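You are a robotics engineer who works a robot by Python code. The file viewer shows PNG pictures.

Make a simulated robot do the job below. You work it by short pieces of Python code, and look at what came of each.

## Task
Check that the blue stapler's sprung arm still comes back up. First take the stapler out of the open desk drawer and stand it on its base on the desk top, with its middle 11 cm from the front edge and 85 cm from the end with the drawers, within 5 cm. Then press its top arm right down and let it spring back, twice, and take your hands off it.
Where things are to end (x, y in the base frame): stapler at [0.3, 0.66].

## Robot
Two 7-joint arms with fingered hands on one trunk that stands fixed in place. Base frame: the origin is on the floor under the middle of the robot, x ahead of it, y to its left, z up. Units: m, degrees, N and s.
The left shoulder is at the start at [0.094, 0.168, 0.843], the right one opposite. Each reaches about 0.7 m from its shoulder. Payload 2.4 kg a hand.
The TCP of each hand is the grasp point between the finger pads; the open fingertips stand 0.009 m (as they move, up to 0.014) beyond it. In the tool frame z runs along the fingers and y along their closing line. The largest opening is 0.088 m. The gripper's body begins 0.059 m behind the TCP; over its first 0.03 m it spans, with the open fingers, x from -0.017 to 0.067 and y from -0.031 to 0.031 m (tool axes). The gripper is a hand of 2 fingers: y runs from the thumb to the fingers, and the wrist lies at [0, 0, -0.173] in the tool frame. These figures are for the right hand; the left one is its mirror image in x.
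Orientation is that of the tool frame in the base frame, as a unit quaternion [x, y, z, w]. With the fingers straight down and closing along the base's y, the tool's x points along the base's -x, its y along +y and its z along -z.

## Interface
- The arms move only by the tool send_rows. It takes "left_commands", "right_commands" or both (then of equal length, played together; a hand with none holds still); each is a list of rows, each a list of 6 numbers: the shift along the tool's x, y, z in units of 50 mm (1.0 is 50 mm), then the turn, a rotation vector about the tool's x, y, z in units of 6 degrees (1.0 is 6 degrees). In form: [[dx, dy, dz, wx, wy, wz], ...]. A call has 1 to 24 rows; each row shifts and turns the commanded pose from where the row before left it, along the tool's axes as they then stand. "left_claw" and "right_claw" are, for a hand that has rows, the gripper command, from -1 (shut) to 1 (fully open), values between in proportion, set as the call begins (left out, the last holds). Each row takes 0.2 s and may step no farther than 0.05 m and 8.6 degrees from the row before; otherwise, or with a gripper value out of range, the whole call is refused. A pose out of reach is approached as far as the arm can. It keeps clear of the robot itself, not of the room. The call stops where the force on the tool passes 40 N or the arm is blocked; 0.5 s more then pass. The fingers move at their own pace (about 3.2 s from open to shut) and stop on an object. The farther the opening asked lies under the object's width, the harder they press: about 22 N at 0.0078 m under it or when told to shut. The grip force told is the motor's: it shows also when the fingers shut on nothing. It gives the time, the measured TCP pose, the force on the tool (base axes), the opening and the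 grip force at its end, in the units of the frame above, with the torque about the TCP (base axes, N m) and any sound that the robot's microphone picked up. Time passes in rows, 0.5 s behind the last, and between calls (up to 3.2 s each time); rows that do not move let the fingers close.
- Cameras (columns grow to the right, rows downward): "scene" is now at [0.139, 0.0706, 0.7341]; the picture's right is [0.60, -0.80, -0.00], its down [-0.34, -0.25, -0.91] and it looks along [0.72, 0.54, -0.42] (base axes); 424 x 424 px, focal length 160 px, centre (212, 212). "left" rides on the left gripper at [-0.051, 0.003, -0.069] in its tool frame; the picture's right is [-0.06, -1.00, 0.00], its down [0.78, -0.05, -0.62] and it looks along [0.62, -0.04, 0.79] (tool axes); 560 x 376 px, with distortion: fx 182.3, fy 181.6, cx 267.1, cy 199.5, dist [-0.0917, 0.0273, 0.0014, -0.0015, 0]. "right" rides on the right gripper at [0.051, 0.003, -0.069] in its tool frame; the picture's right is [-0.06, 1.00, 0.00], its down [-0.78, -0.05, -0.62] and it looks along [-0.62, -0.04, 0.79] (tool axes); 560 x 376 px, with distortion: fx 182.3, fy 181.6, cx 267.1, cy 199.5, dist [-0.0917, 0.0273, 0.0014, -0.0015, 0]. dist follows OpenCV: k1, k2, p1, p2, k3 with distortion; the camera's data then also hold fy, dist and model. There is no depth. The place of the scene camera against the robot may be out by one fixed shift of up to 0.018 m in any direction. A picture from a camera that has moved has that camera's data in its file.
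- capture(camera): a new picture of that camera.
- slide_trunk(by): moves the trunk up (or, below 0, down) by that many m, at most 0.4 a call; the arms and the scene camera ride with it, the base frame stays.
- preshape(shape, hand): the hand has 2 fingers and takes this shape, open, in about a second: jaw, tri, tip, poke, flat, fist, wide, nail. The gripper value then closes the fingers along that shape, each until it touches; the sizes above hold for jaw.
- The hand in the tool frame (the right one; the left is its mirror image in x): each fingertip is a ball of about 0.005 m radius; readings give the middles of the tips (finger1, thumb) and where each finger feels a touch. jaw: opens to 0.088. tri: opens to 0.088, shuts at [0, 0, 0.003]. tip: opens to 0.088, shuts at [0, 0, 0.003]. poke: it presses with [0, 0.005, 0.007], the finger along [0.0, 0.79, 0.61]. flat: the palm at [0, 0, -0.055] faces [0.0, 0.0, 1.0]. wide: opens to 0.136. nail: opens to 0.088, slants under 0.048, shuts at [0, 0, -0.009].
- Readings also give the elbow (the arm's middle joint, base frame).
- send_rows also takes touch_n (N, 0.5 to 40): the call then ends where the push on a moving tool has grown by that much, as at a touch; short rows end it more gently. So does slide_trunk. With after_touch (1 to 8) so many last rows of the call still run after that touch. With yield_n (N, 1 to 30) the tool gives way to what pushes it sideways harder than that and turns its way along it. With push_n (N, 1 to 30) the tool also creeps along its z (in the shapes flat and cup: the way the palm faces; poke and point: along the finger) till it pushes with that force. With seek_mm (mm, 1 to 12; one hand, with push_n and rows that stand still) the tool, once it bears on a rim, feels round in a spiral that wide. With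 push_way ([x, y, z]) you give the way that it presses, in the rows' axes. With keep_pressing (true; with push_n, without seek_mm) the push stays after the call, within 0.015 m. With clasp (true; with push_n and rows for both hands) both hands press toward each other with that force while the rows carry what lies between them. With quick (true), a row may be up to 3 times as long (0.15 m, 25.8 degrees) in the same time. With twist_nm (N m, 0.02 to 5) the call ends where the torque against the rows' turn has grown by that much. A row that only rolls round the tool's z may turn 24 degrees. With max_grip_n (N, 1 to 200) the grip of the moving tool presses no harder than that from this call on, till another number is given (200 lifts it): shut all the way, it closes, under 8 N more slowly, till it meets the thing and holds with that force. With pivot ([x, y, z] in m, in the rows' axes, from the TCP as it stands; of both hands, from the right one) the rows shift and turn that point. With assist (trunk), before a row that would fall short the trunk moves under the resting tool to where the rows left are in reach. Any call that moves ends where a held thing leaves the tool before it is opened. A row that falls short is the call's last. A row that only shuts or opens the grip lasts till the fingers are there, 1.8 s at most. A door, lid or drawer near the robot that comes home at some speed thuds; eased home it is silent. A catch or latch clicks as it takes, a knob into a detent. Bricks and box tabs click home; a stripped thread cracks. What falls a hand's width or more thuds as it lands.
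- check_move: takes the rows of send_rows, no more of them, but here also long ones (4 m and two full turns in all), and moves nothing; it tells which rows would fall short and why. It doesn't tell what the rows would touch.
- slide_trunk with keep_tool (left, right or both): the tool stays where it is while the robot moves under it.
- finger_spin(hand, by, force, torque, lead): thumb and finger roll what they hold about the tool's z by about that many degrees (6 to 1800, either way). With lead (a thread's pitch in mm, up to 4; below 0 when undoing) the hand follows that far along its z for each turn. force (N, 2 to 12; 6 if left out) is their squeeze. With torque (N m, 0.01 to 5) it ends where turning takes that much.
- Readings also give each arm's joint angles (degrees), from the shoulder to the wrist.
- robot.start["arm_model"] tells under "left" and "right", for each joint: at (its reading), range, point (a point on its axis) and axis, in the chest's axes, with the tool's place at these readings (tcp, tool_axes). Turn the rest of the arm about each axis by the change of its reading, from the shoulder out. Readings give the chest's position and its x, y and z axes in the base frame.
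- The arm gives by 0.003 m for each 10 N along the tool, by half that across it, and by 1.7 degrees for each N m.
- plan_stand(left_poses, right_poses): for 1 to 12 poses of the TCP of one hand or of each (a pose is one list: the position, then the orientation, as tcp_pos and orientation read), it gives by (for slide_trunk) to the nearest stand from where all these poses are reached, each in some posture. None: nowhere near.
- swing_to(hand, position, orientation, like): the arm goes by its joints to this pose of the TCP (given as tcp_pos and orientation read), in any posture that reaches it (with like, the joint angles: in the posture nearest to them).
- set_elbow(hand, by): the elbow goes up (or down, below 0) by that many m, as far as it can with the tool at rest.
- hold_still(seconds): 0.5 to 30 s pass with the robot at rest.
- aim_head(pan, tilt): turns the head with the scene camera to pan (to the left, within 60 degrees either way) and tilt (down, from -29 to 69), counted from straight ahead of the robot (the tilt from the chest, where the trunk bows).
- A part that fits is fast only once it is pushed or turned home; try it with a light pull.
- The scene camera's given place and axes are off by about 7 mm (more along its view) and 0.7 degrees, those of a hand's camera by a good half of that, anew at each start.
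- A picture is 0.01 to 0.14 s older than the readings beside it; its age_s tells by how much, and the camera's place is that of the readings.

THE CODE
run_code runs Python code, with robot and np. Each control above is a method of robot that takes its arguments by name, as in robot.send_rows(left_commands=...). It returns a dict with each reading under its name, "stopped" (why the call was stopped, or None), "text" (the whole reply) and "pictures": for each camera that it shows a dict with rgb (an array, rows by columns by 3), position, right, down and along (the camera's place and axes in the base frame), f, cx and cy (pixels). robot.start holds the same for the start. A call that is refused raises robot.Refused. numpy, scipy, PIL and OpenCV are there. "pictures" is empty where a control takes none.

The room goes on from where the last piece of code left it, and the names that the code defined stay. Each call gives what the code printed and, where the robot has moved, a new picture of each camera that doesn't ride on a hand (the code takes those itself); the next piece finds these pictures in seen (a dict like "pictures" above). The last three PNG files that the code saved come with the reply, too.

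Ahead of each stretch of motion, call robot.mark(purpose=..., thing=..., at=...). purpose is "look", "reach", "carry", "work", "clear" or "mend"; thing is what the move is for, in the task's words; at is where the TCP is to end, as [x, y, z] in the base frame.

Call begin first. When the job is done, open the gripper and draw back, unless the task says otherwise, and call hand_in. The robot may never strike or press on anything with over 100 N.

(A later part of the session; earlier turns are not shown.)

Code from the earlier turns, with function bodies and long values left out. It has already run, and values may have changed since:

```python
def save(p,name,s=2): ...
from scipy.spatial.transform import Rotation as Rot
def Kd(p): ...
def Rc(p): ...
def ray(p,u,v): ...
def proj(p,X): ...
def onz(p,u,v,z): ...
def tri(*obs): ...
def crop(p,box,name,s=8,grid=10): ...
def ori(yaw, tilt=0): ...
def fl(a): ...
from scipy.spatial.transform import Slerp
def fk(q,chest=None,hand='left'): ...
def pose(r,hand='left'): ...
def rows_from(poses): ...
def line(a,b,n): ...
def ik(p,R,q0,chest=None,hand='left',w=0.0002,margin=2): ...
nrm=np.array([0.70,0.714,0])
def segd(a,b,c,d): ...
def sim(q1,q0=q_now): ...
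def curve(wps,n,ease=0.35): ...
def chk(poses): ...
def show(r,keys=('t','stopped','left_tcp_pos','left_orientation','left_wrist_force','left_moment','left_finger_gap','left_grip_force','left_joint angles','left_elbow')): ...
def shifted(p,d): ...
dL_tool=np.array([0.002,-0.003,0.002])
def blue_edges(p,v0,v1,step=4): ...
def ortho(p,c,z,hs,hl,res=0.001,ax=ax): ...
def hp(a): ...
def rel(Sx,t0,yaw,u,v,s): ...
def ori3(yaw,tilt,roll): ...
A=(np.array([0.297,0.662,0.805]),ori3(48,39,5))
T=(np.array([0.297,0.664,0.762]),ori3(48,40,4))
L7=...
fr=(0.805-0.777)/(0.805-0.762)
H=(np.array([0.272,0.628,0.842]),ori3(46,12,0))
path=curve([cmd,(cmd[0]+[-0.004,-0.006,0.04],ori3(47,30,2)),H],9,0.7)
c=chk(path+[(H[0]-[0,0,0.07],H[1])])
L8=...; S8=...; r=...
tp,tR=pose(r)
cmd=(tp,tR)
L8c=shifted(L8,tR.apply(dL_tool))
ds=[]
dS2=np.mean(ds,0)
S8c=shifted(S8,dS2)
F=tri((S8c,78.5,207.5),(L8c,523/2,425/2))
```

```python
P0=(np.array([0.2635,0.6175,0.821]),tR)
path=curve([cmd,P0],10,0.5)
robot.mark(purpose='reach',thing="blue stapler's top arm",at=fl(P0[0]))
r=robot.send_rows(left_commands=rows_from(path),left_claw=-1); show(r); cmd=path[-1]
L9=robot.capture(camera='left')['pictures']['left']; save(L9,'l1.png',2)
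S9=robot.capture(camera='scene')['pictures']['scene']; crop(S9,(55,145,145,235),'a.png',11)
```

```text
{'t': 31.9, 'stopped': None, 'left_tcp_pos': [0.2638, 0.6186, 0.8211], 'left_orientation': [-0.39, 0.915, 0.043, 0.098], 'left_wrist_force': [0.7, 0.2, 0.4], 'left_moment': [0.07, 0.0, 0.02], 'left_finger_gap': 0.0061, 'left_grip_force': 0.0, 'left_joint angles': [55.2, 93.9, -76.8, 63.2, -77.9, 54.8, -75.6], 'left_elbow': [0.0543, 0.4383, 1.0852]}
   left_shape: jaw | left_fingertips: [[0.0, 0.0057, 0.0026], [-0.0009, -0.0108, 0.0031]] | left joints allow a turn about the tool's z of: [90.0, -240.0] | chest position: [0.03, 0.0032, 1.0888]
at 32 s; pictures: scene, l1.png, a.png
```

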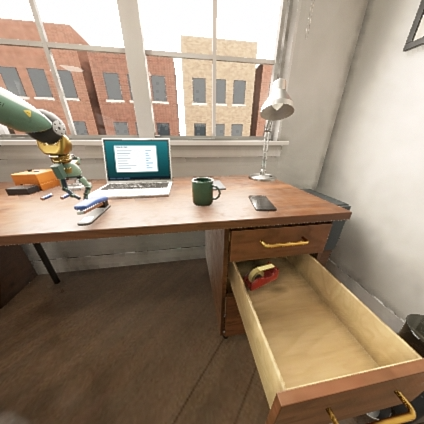

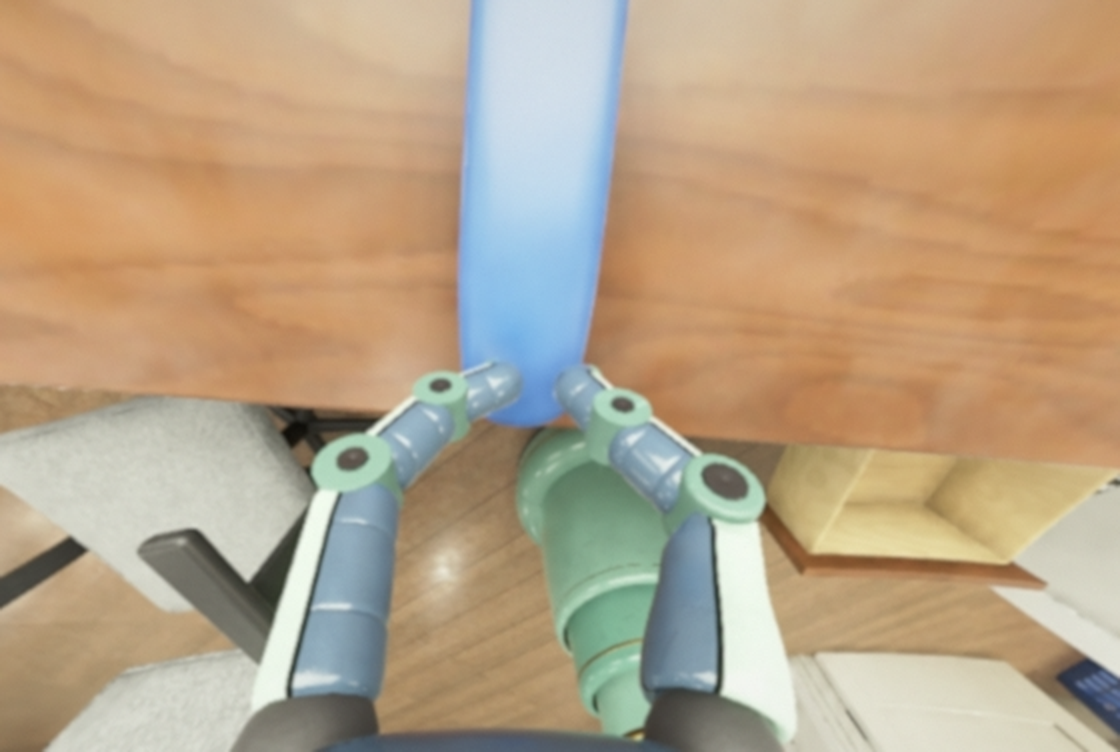

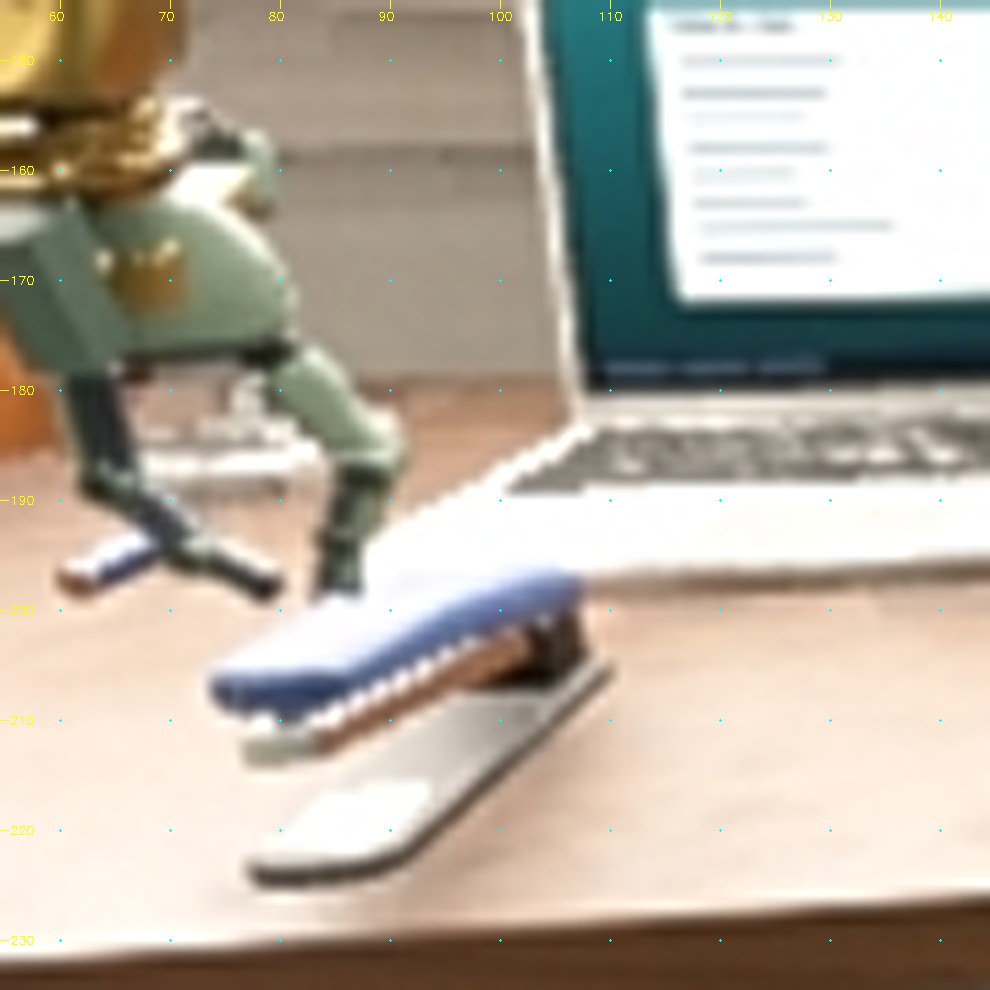

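```python
P1=(np.array([0.2620,0.6160,0.788]),tR)
path=line(cmd,P1,9)
robot.mark(purpose='work',thing="blue stapler's top arm",at=fl(P1[0]))
r=robot.send_rows(left_commands=rows_from(path),touch_n=28); show(r); cmd=path[-1]
L10=robot.capture(camera='left')['pictures']['left']; save(L10,'l1.png',2)
S10=robot.capture(camera='scene')['pictures']['scene']; crop(S10,(55,170,125,235),'a.png',14)
```

```text
{'t': 34.1, 'stopped': None, 'left_tcp_pos': [0.2622, 0.6162, 0.7943], 'left_orientation': [-0.391, 0.914, 0.043, 0.099], 'left_wrist_force': [-1.1, -1.2, 9.6], 'left_moment': [-0.02, 0.0, 0.02], 'left_finger_gap': 0.0001, 'left_grip_force': 21.8, 'left_joint angles': [52.2, 90.9, -79.4, 60.3, -74.6, 49.8, -77.1], 'left_elbow': [0.0655, 0.439, 1.0724]}
   left_shape: jaw | left_fingertips: [[0.0001, 0.0013, 0.0019], [-0.0001, -0.0042, 0.0017]] | left joints allow a turn about the tool's z of: [90.0, -250.0] | chest position: [0.0294, 0.0001, 1.0888] | heard: thud
at 34 s; pictures: scene, l1.png, a.png
```

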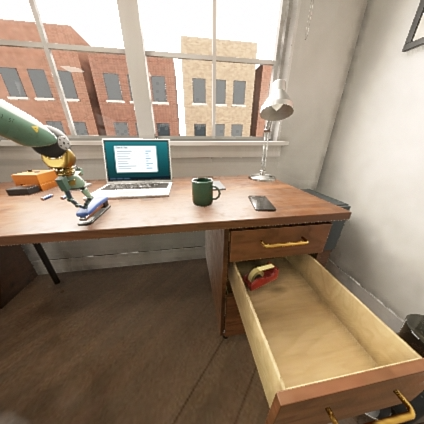

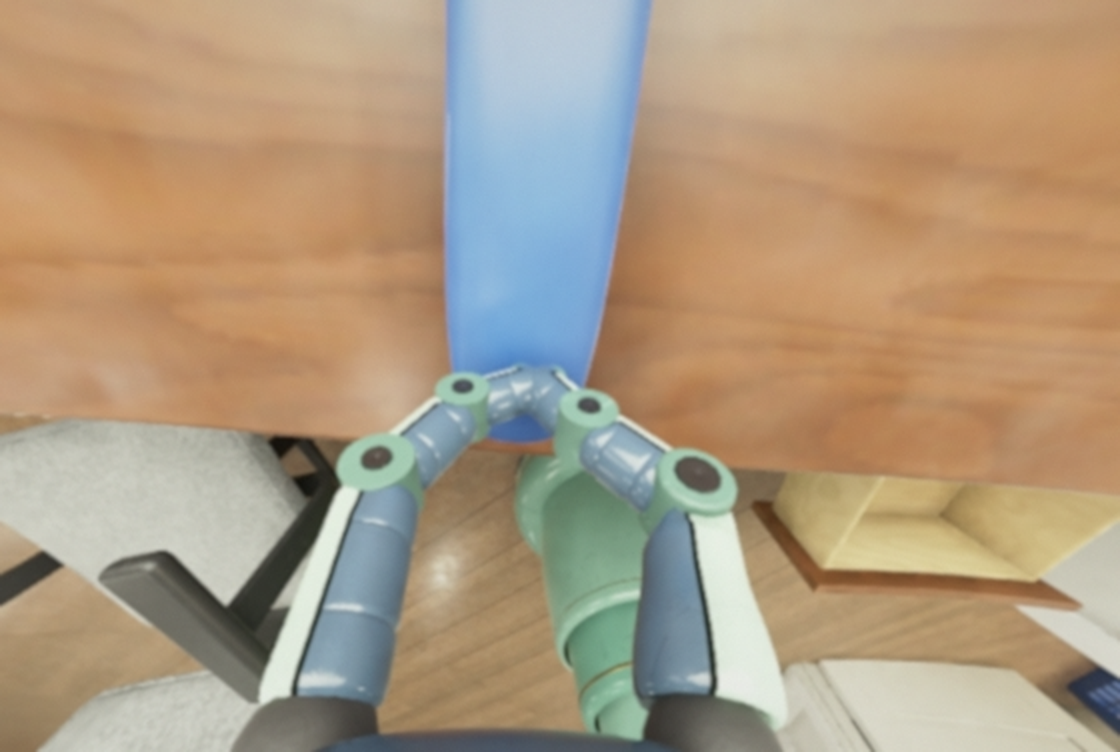

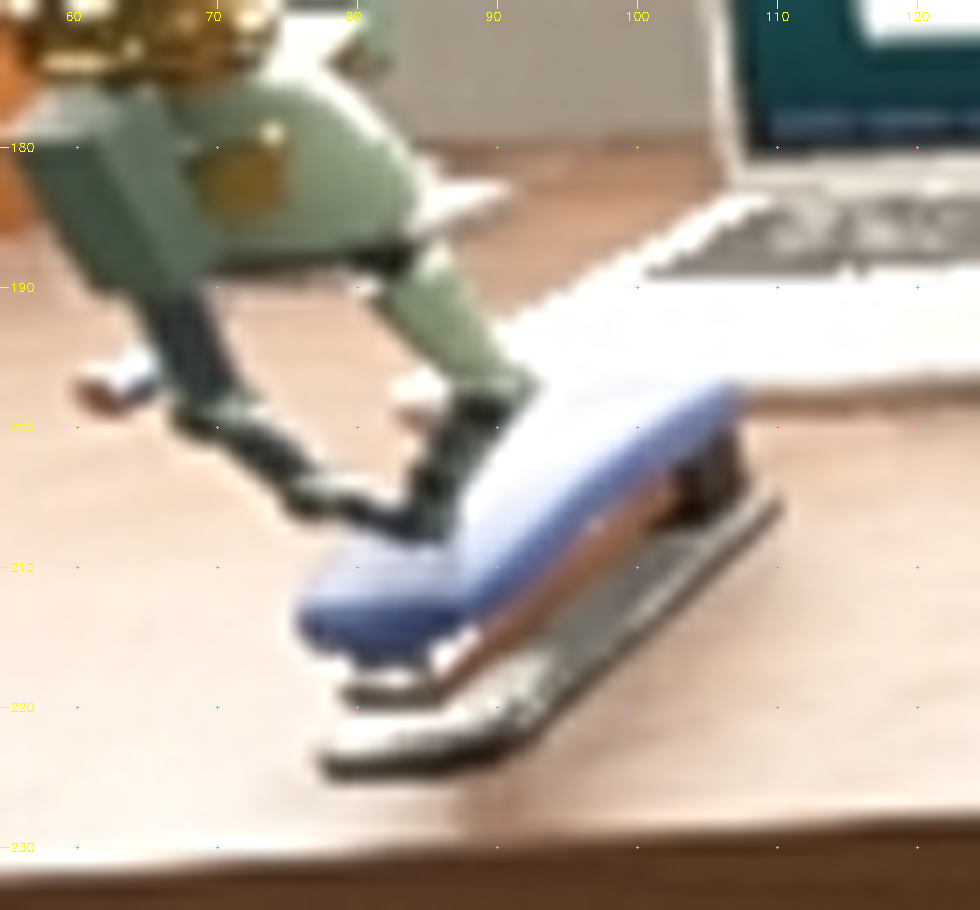

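```python
P2=(np.array([0.2617,0.6157,0.779]),tR)
path=line(cmd,P2,3)+[P2]*2
robot.mark(purpose='work',thing="blue stapler's top arm",at=fl(P2[0]))
r=robot.send_rows(left_commands=rows_from(path),touch_n=24); show(r); cmd=path[-1]
L11=robot.capture(camera='left')['pictures']['left']; save(L11,'l1.png',2)
S11=robot.capture(camera='scene')['pictures']['scene']; crop(S11,(55,170,125,235),'a.png',14)
```

```text
{'t': 35.2, 'stopped': None, 'left_tcp_pos': [0.2612, 0.6153, 0.794], 'left_orientation': [-0.392, 0.913, 0.045, 0.102], 'left_wrist_force': [0.4, -2.2, 27.0], 'left_moment': [-0.08, 0.0, 0.03], 'left_finger_gap': 0.0002, 'left_grip_force': 22.4, 'left_joint angles': [51.9, 90.4, -79.4, 59.5, -74.0, 49.2, -77.6], 'left_elbow': [0.0675, 0.4374, 1.0748]}
   left_mean force: [0.27, -0.56, 28.08] | left_shape: jaw | left_fingertips: [[0.0001, 0.0013, 0.0019], [-0.0004, -0.0028, 0.0014]] | left joints allow a turn about the tool's z of: [90.0, -250.0] | chest position: [0.0291, -0.0029, 1.0882]
at 35 s; pictures: scene, l1.png, a.png
```

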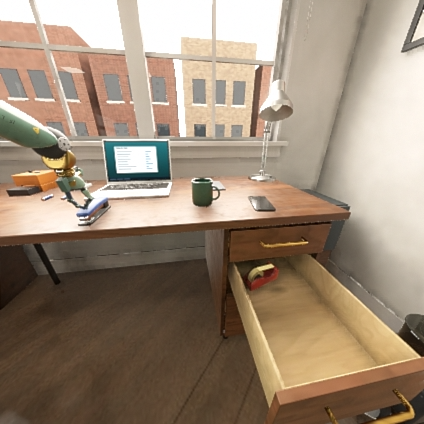

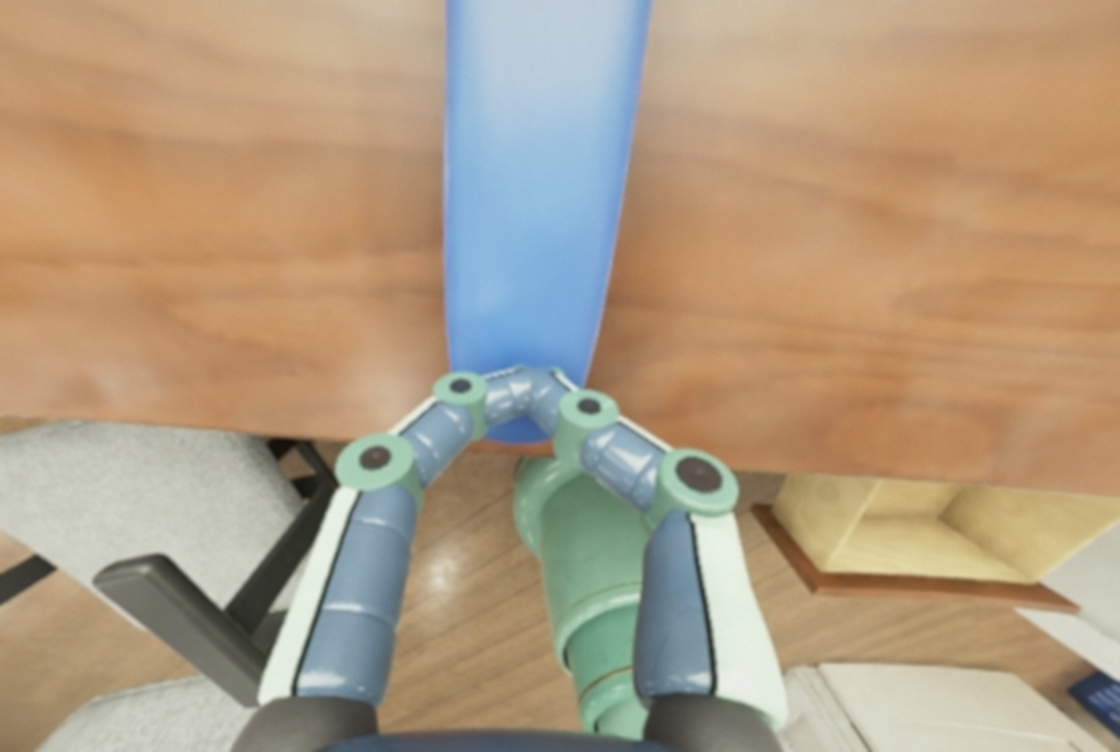

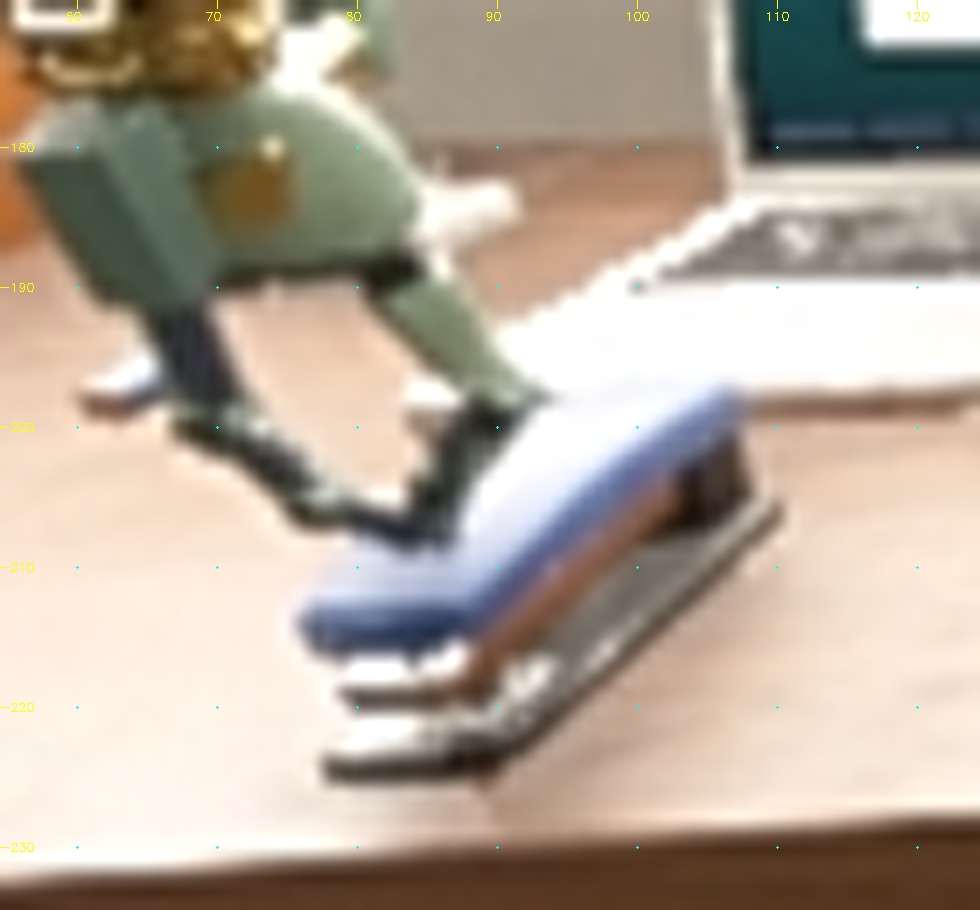

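```python
U=(np.array([0.2635,0.6175,0.823]),tR)
path=curve([cmd,U],5,0.5)
robot.mark(purpose='work',thing="blue stapler's top arm",at=fl(U[0]))
r=robot.send_rows(left_commands=rows_from(path)); show(r); cmd=path[-1]
L12=robot.capture(camera='left')['pictures']['left']; save(L12,'l1.png',2)
S12=robot.capture(camera='scene')['pictures']['scene']; crop(S12,(55,145,145,235),'a.png',11)
```

```text
{'t': 36.7, 'stopped': None, 'left_tcp_pos': [0.264, 0.6189, 0.8255], 'left_orientation': [-0.39, 0.915, 0.042, 0.097], 'left_wrist_force': [-0.2, -0.2, 0.1], 'left_moment': [0.01, 0.04, 0.01], 'left_finger_gap': 0.0001, 'left_grip_force': 7.6, 'left_joint angles': [54.2, 94.1, -75.5, 63.5, -77.9, 55.2, -75.4], 'left_elbow': [0.0596, 0.4414, 1.0878]}
   left_shape: jaw | left_fingertips: [[0.0001, 0.0017, 0.0045], [-0.0006, 0.0006, 0.0]] | left joints allow a turn about the tool's z of: [90.0, -240.0] | chest position: [0.0293, 0.0025, 1.0876]
at 37 s; pictures: scene, l1.png, a.png
```

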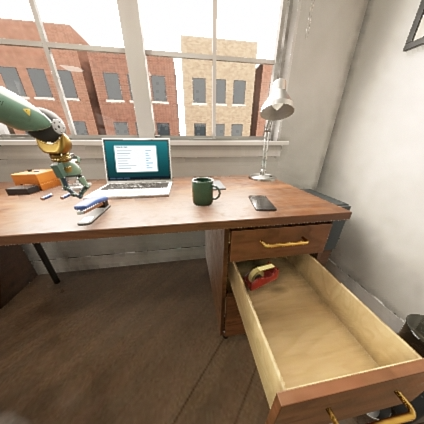

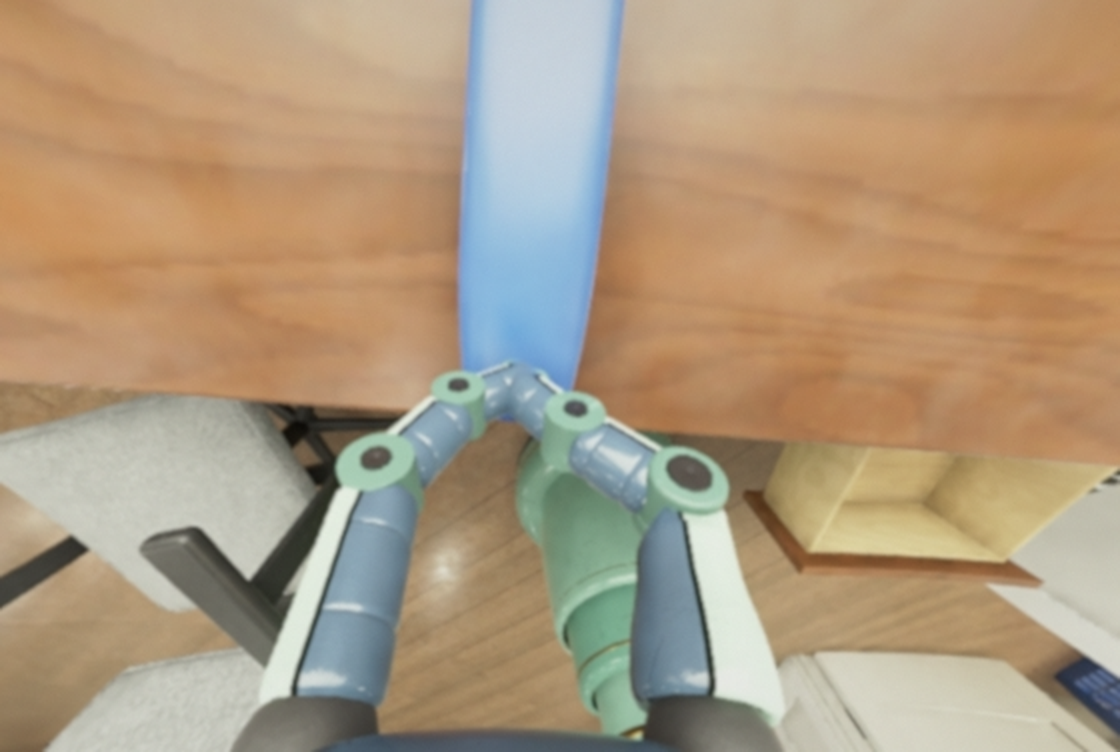

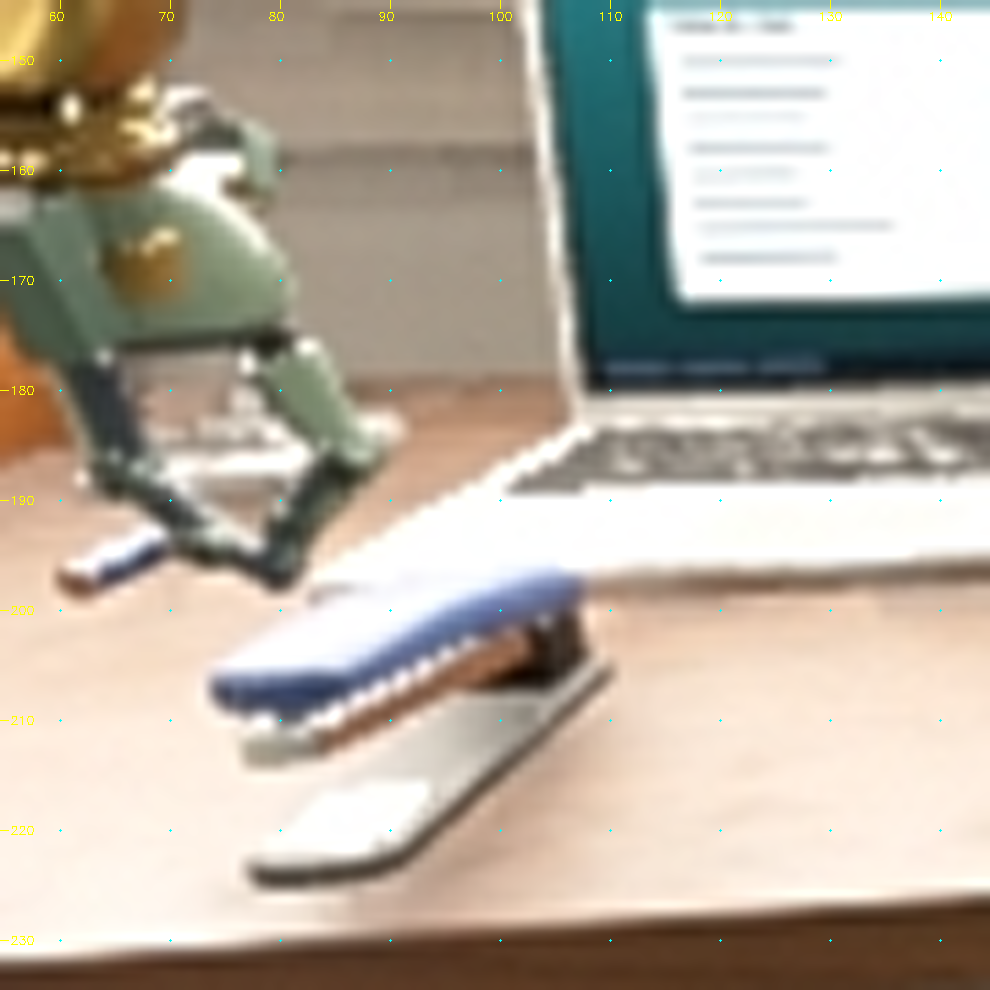

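```python
P3=(np.array([0.2620,0.6155,0.781]),tR)
path=curve([cmd,P3],10,0.5)+[P3]
robot.mark(purpose='work',thing="blue stapler's top arm",at=[0.262,0.6155,0.794])
r=robot.send_rows(left_commands=rows_from(path),touch_n=32); show(r); cmd=path[-1]
L13=robot.capture(camera='left')['pictures']['left']; save(L13,'l1.png',2)
S13=robot.capture(camera='scene')['pictures']['scene']; crop(S13,(55,170,125,235),'a.png',14)
```

```text
{'t': 39.4, 'stopped': None, 'left_tcp_pos': [0.2624, 0.6176, 0.7909], 'left_orientation': [-0.391, 0.914, 0.042, 0.101], 'left_wrist_force': [2.6, -0.8, 22.2], 'left_moment': [-0.12, -0.05, 0.01], 'left_finger_gap': 0.0056, 'left_grip_force': 0.0, 'left_joint angles': [50.6, 90.6, -78.5, 59.8, -73.9, 49.0, -77.4], 'left_elbow': [0.0675, 0.4388, 1.0715]}
   left_shape: jaw | left_fingertips: [[0.0006, -0.0014, -0.0004], [-0.0004, -0.0047, -0.0001]] | left joints allow a turn about the tool's z of: [90.0, -250.0] | chest position: [0.0286, -0.0007, 1.0879] | heard: thud
at 39 s; pictures: scene, l1.png, a.png
```

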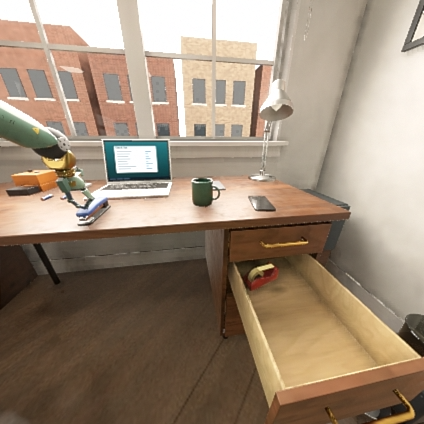

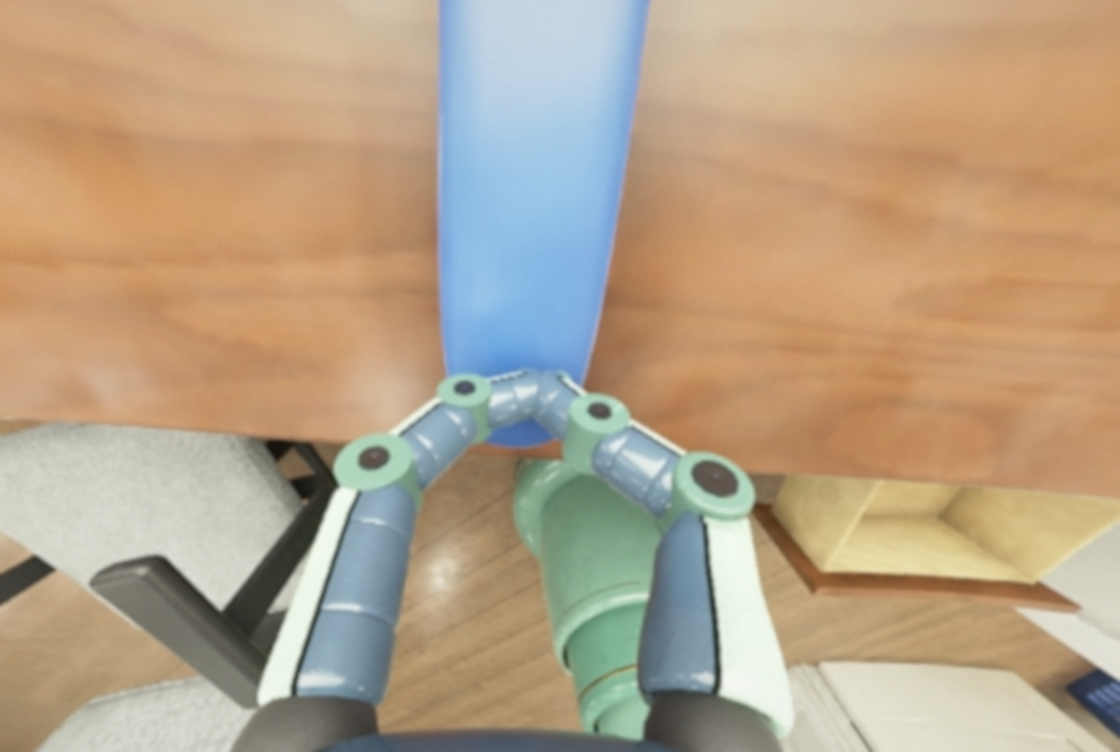

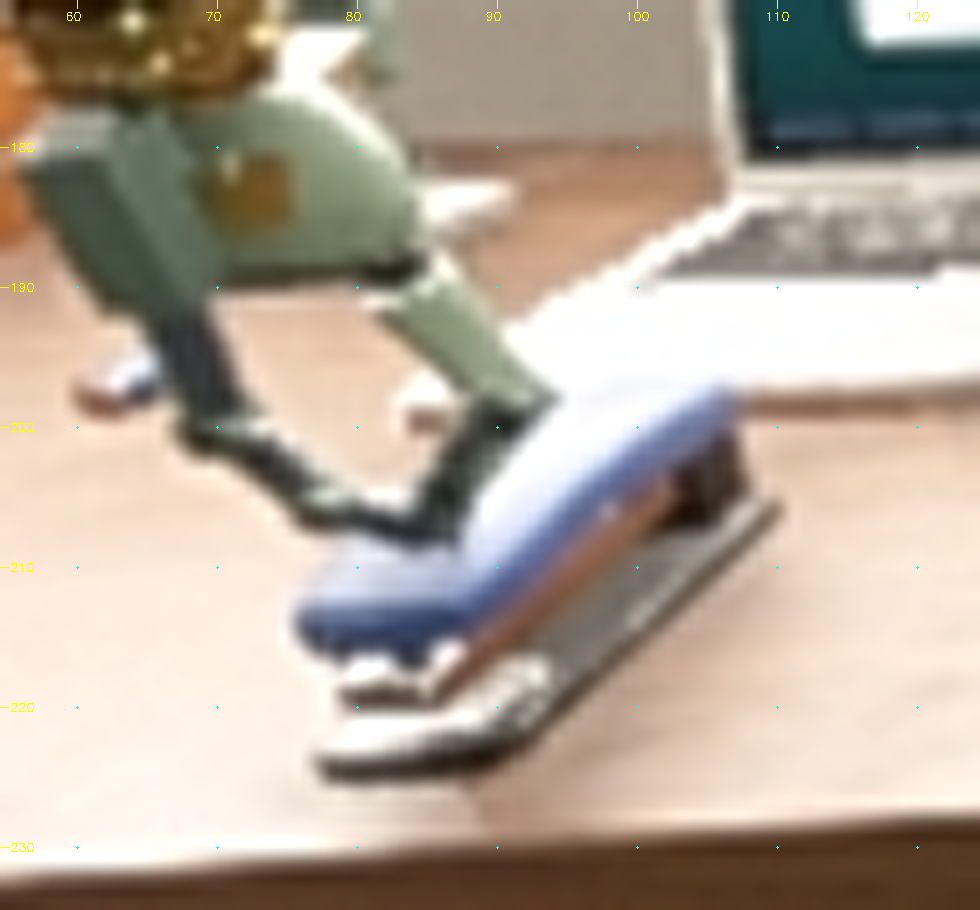

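```python
U=(np.array([0.2635,0.6175,0.83]),tR);W=(np.array([0.235,0.53,0.93]),tR)
p1=curve([cmd,U],4,0.4);p2=curve([U,W],10,0.7);c=chk(p1+p2[1:]);print(c)
if 'every row' in c:
    robot.mark(purpose='clear',thing='blue stapler',at=fl(W[0]))
    r=robot.send_rows(left_commands=rows_from(p1)); show(r)
    r=robot.send_rows(left_commands=rows_from(p2),left_claw=1); show(r); cmd=p2[-1]
    L14=robot.capture(camera='left')['pictures']['left']; save(L14,'l1.png',2)
    S14=robot.capture(camera='scene')['pictures']['scene']; crop(S14,(55,145,145,235),'a.png',11); save(S14,'s1.png',3)
    mid=np.array([0.298,0.654,0.74]);print('from front edge',nrm@mid-0.572,'from drawer end',np.array([-0.714,0.70,0])@(mid-[0.84,-0.014,0.74]))
```

```text
max step 0.38 0.00 | every row is in reach
{'t': 40.7, 'stopped': None, 'left_tcp_pos': [0.2627, 0.619, 0.8317], 'left_orientation': [-0.39, 0.915, 0.043, 0.098], 'left_wrist_force': [-1.1, -0.1, 0.5], 'left_moment': [0.01, 0.02, 0.0], 'left_finger_gap': 0.0, 'left_grip_force': 19.4, 'left_joint angles': [53.4, 95.0, -73.7, 64.1, -78.2, 56.3, -75.5], 'left_elbow': [0.052, 0.4403, 1.0934]}
   left_shape: jaw | left_fingertips: [[0.0002, 0.0041, 0.0033], [-0.0001, 0.0013, -0.0003]] | left joints allow a turn about the tool's z of: [90.0, -240.0] | chest position: [0.0291, 0.0024, 1.0868]
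{'t': 43.2, 'stopped': None, 'left_tcp_pos': [0.2365, 0.532, 0.9333], 'left_orientation': [-0.39, 0.915, 0.044, 0.097], 'left_wrist_force': [0.8, -0.3, -0.3], 'left_moment': [0.02, -0.01, -0.03], 'left_finger_gap': 0.0877, 'left_grip_force': 0.1, 'left_joint angles': [59.4, 116.0, -66.4, 101.2, -84.2, 67.3, -54.5], 'left_elbow': [-0.0224, 0.4225, 1.1521]}
   left_shape: jaw | left_fingertips: [[-0.0001, 0.0493, 0.0038], [-0.0006, -0.0501, 0.003]] | left joints allow a turn about the tool's z of: [110.0, -230.0] | chest position: [0.0288, 0.0022, 1.0868]
from front edge 0.10355599999999998 from drawer end 0.854588
at 43 s; pictures: scene, l1.png, a.png, s1.png
```

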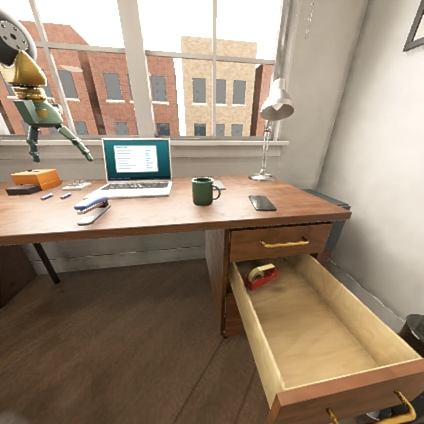

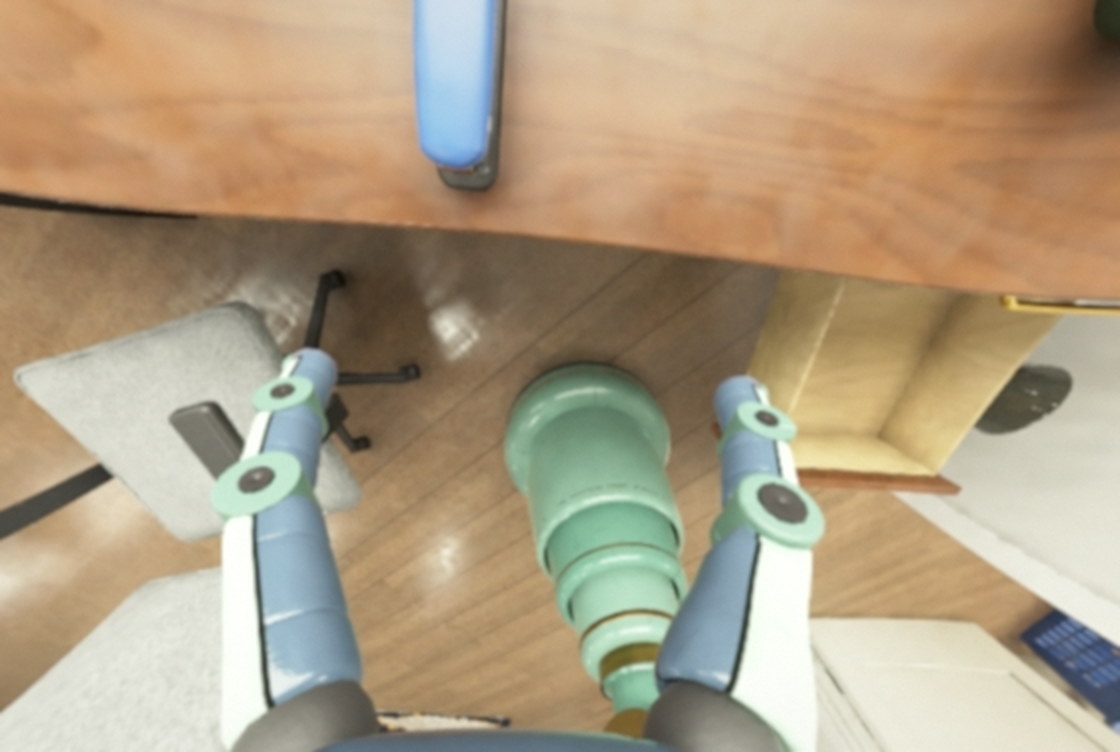

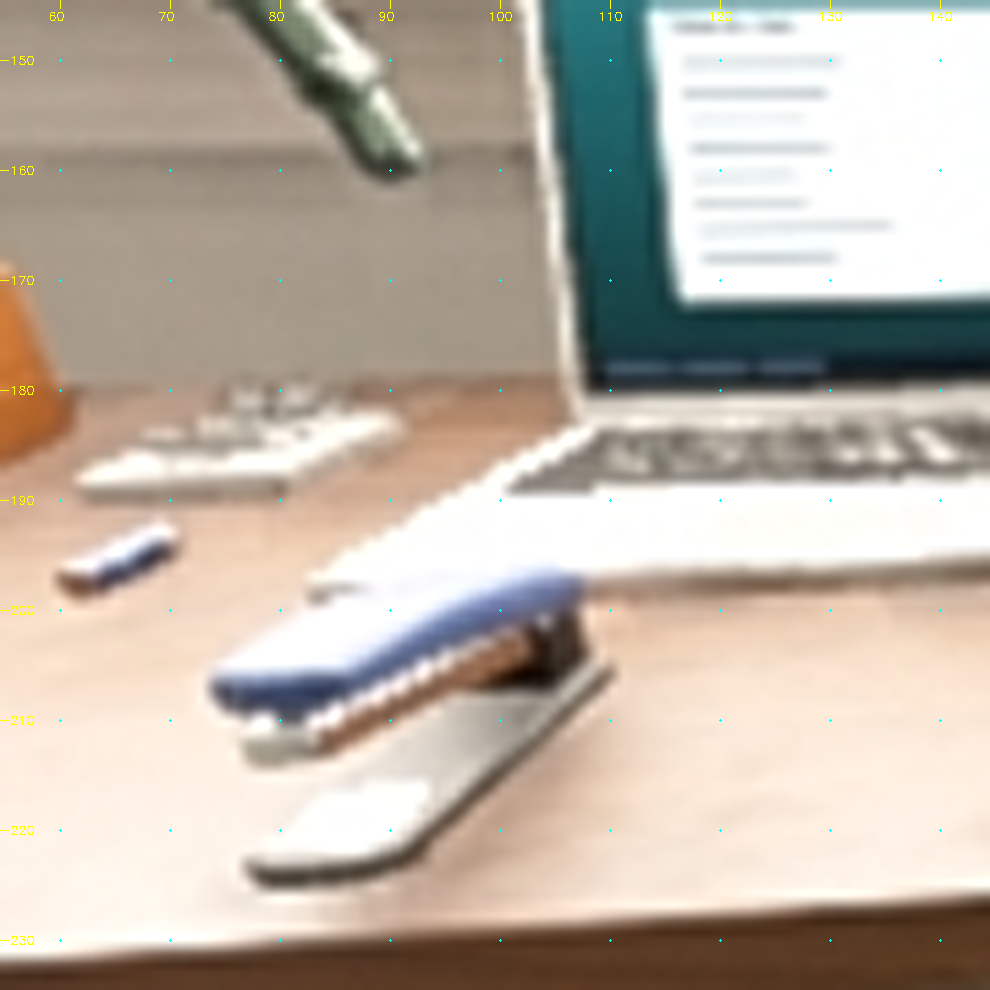

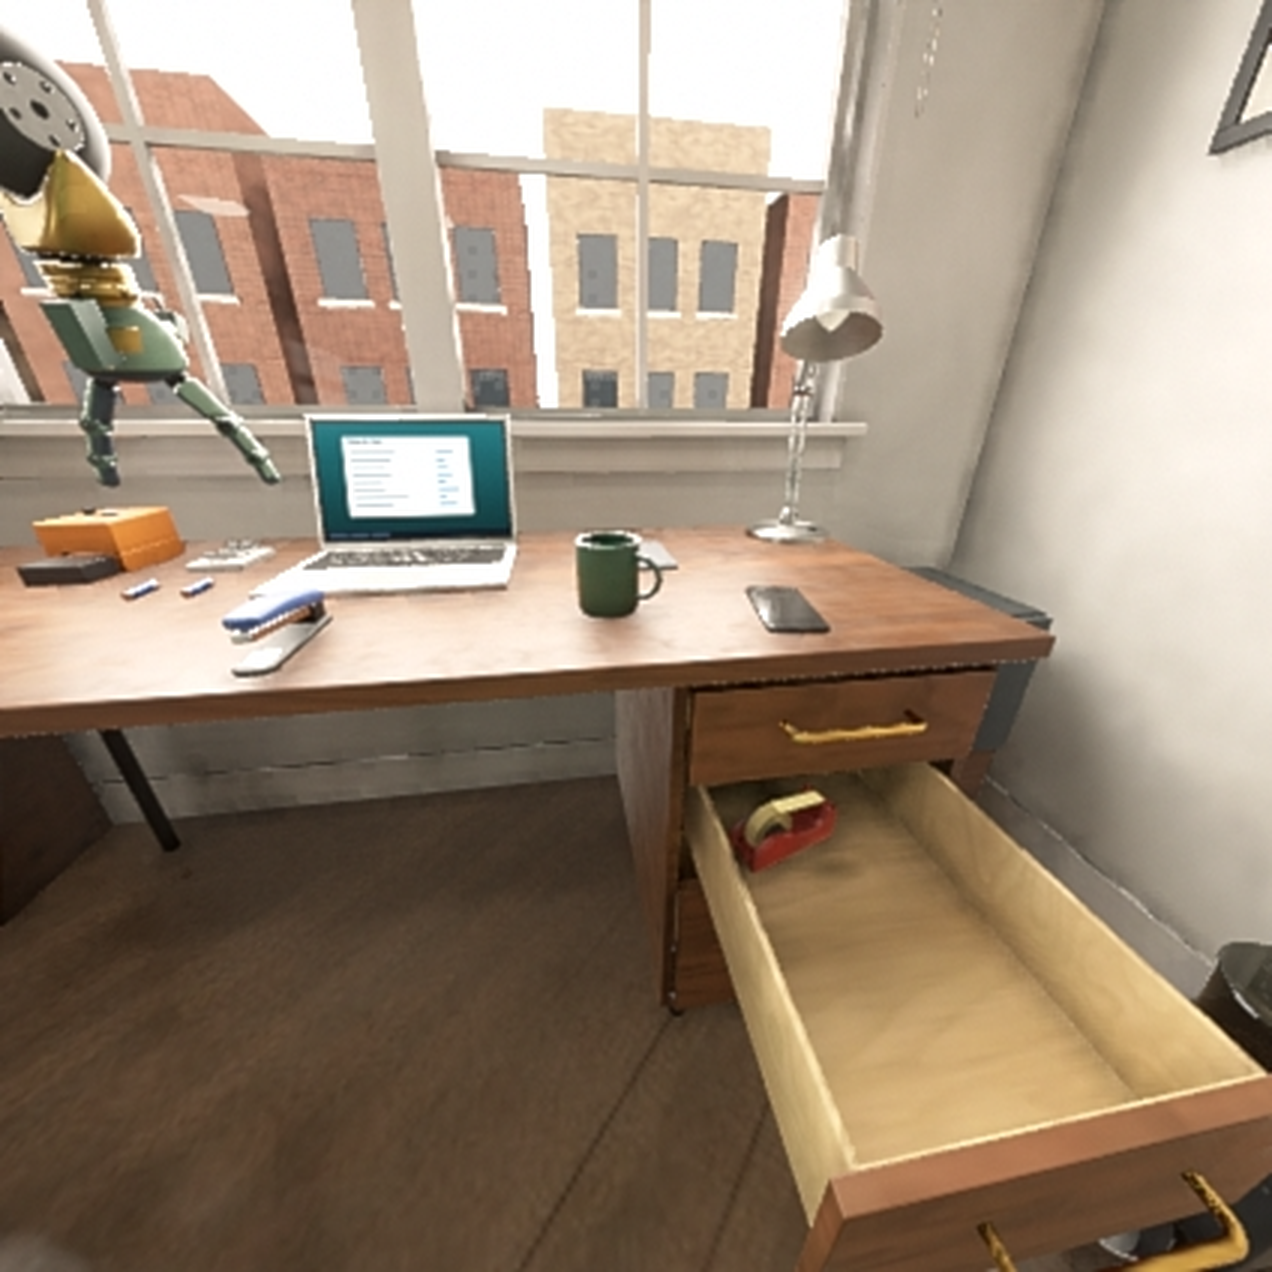

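Request:
hand_in()

```text
Handed in.
```

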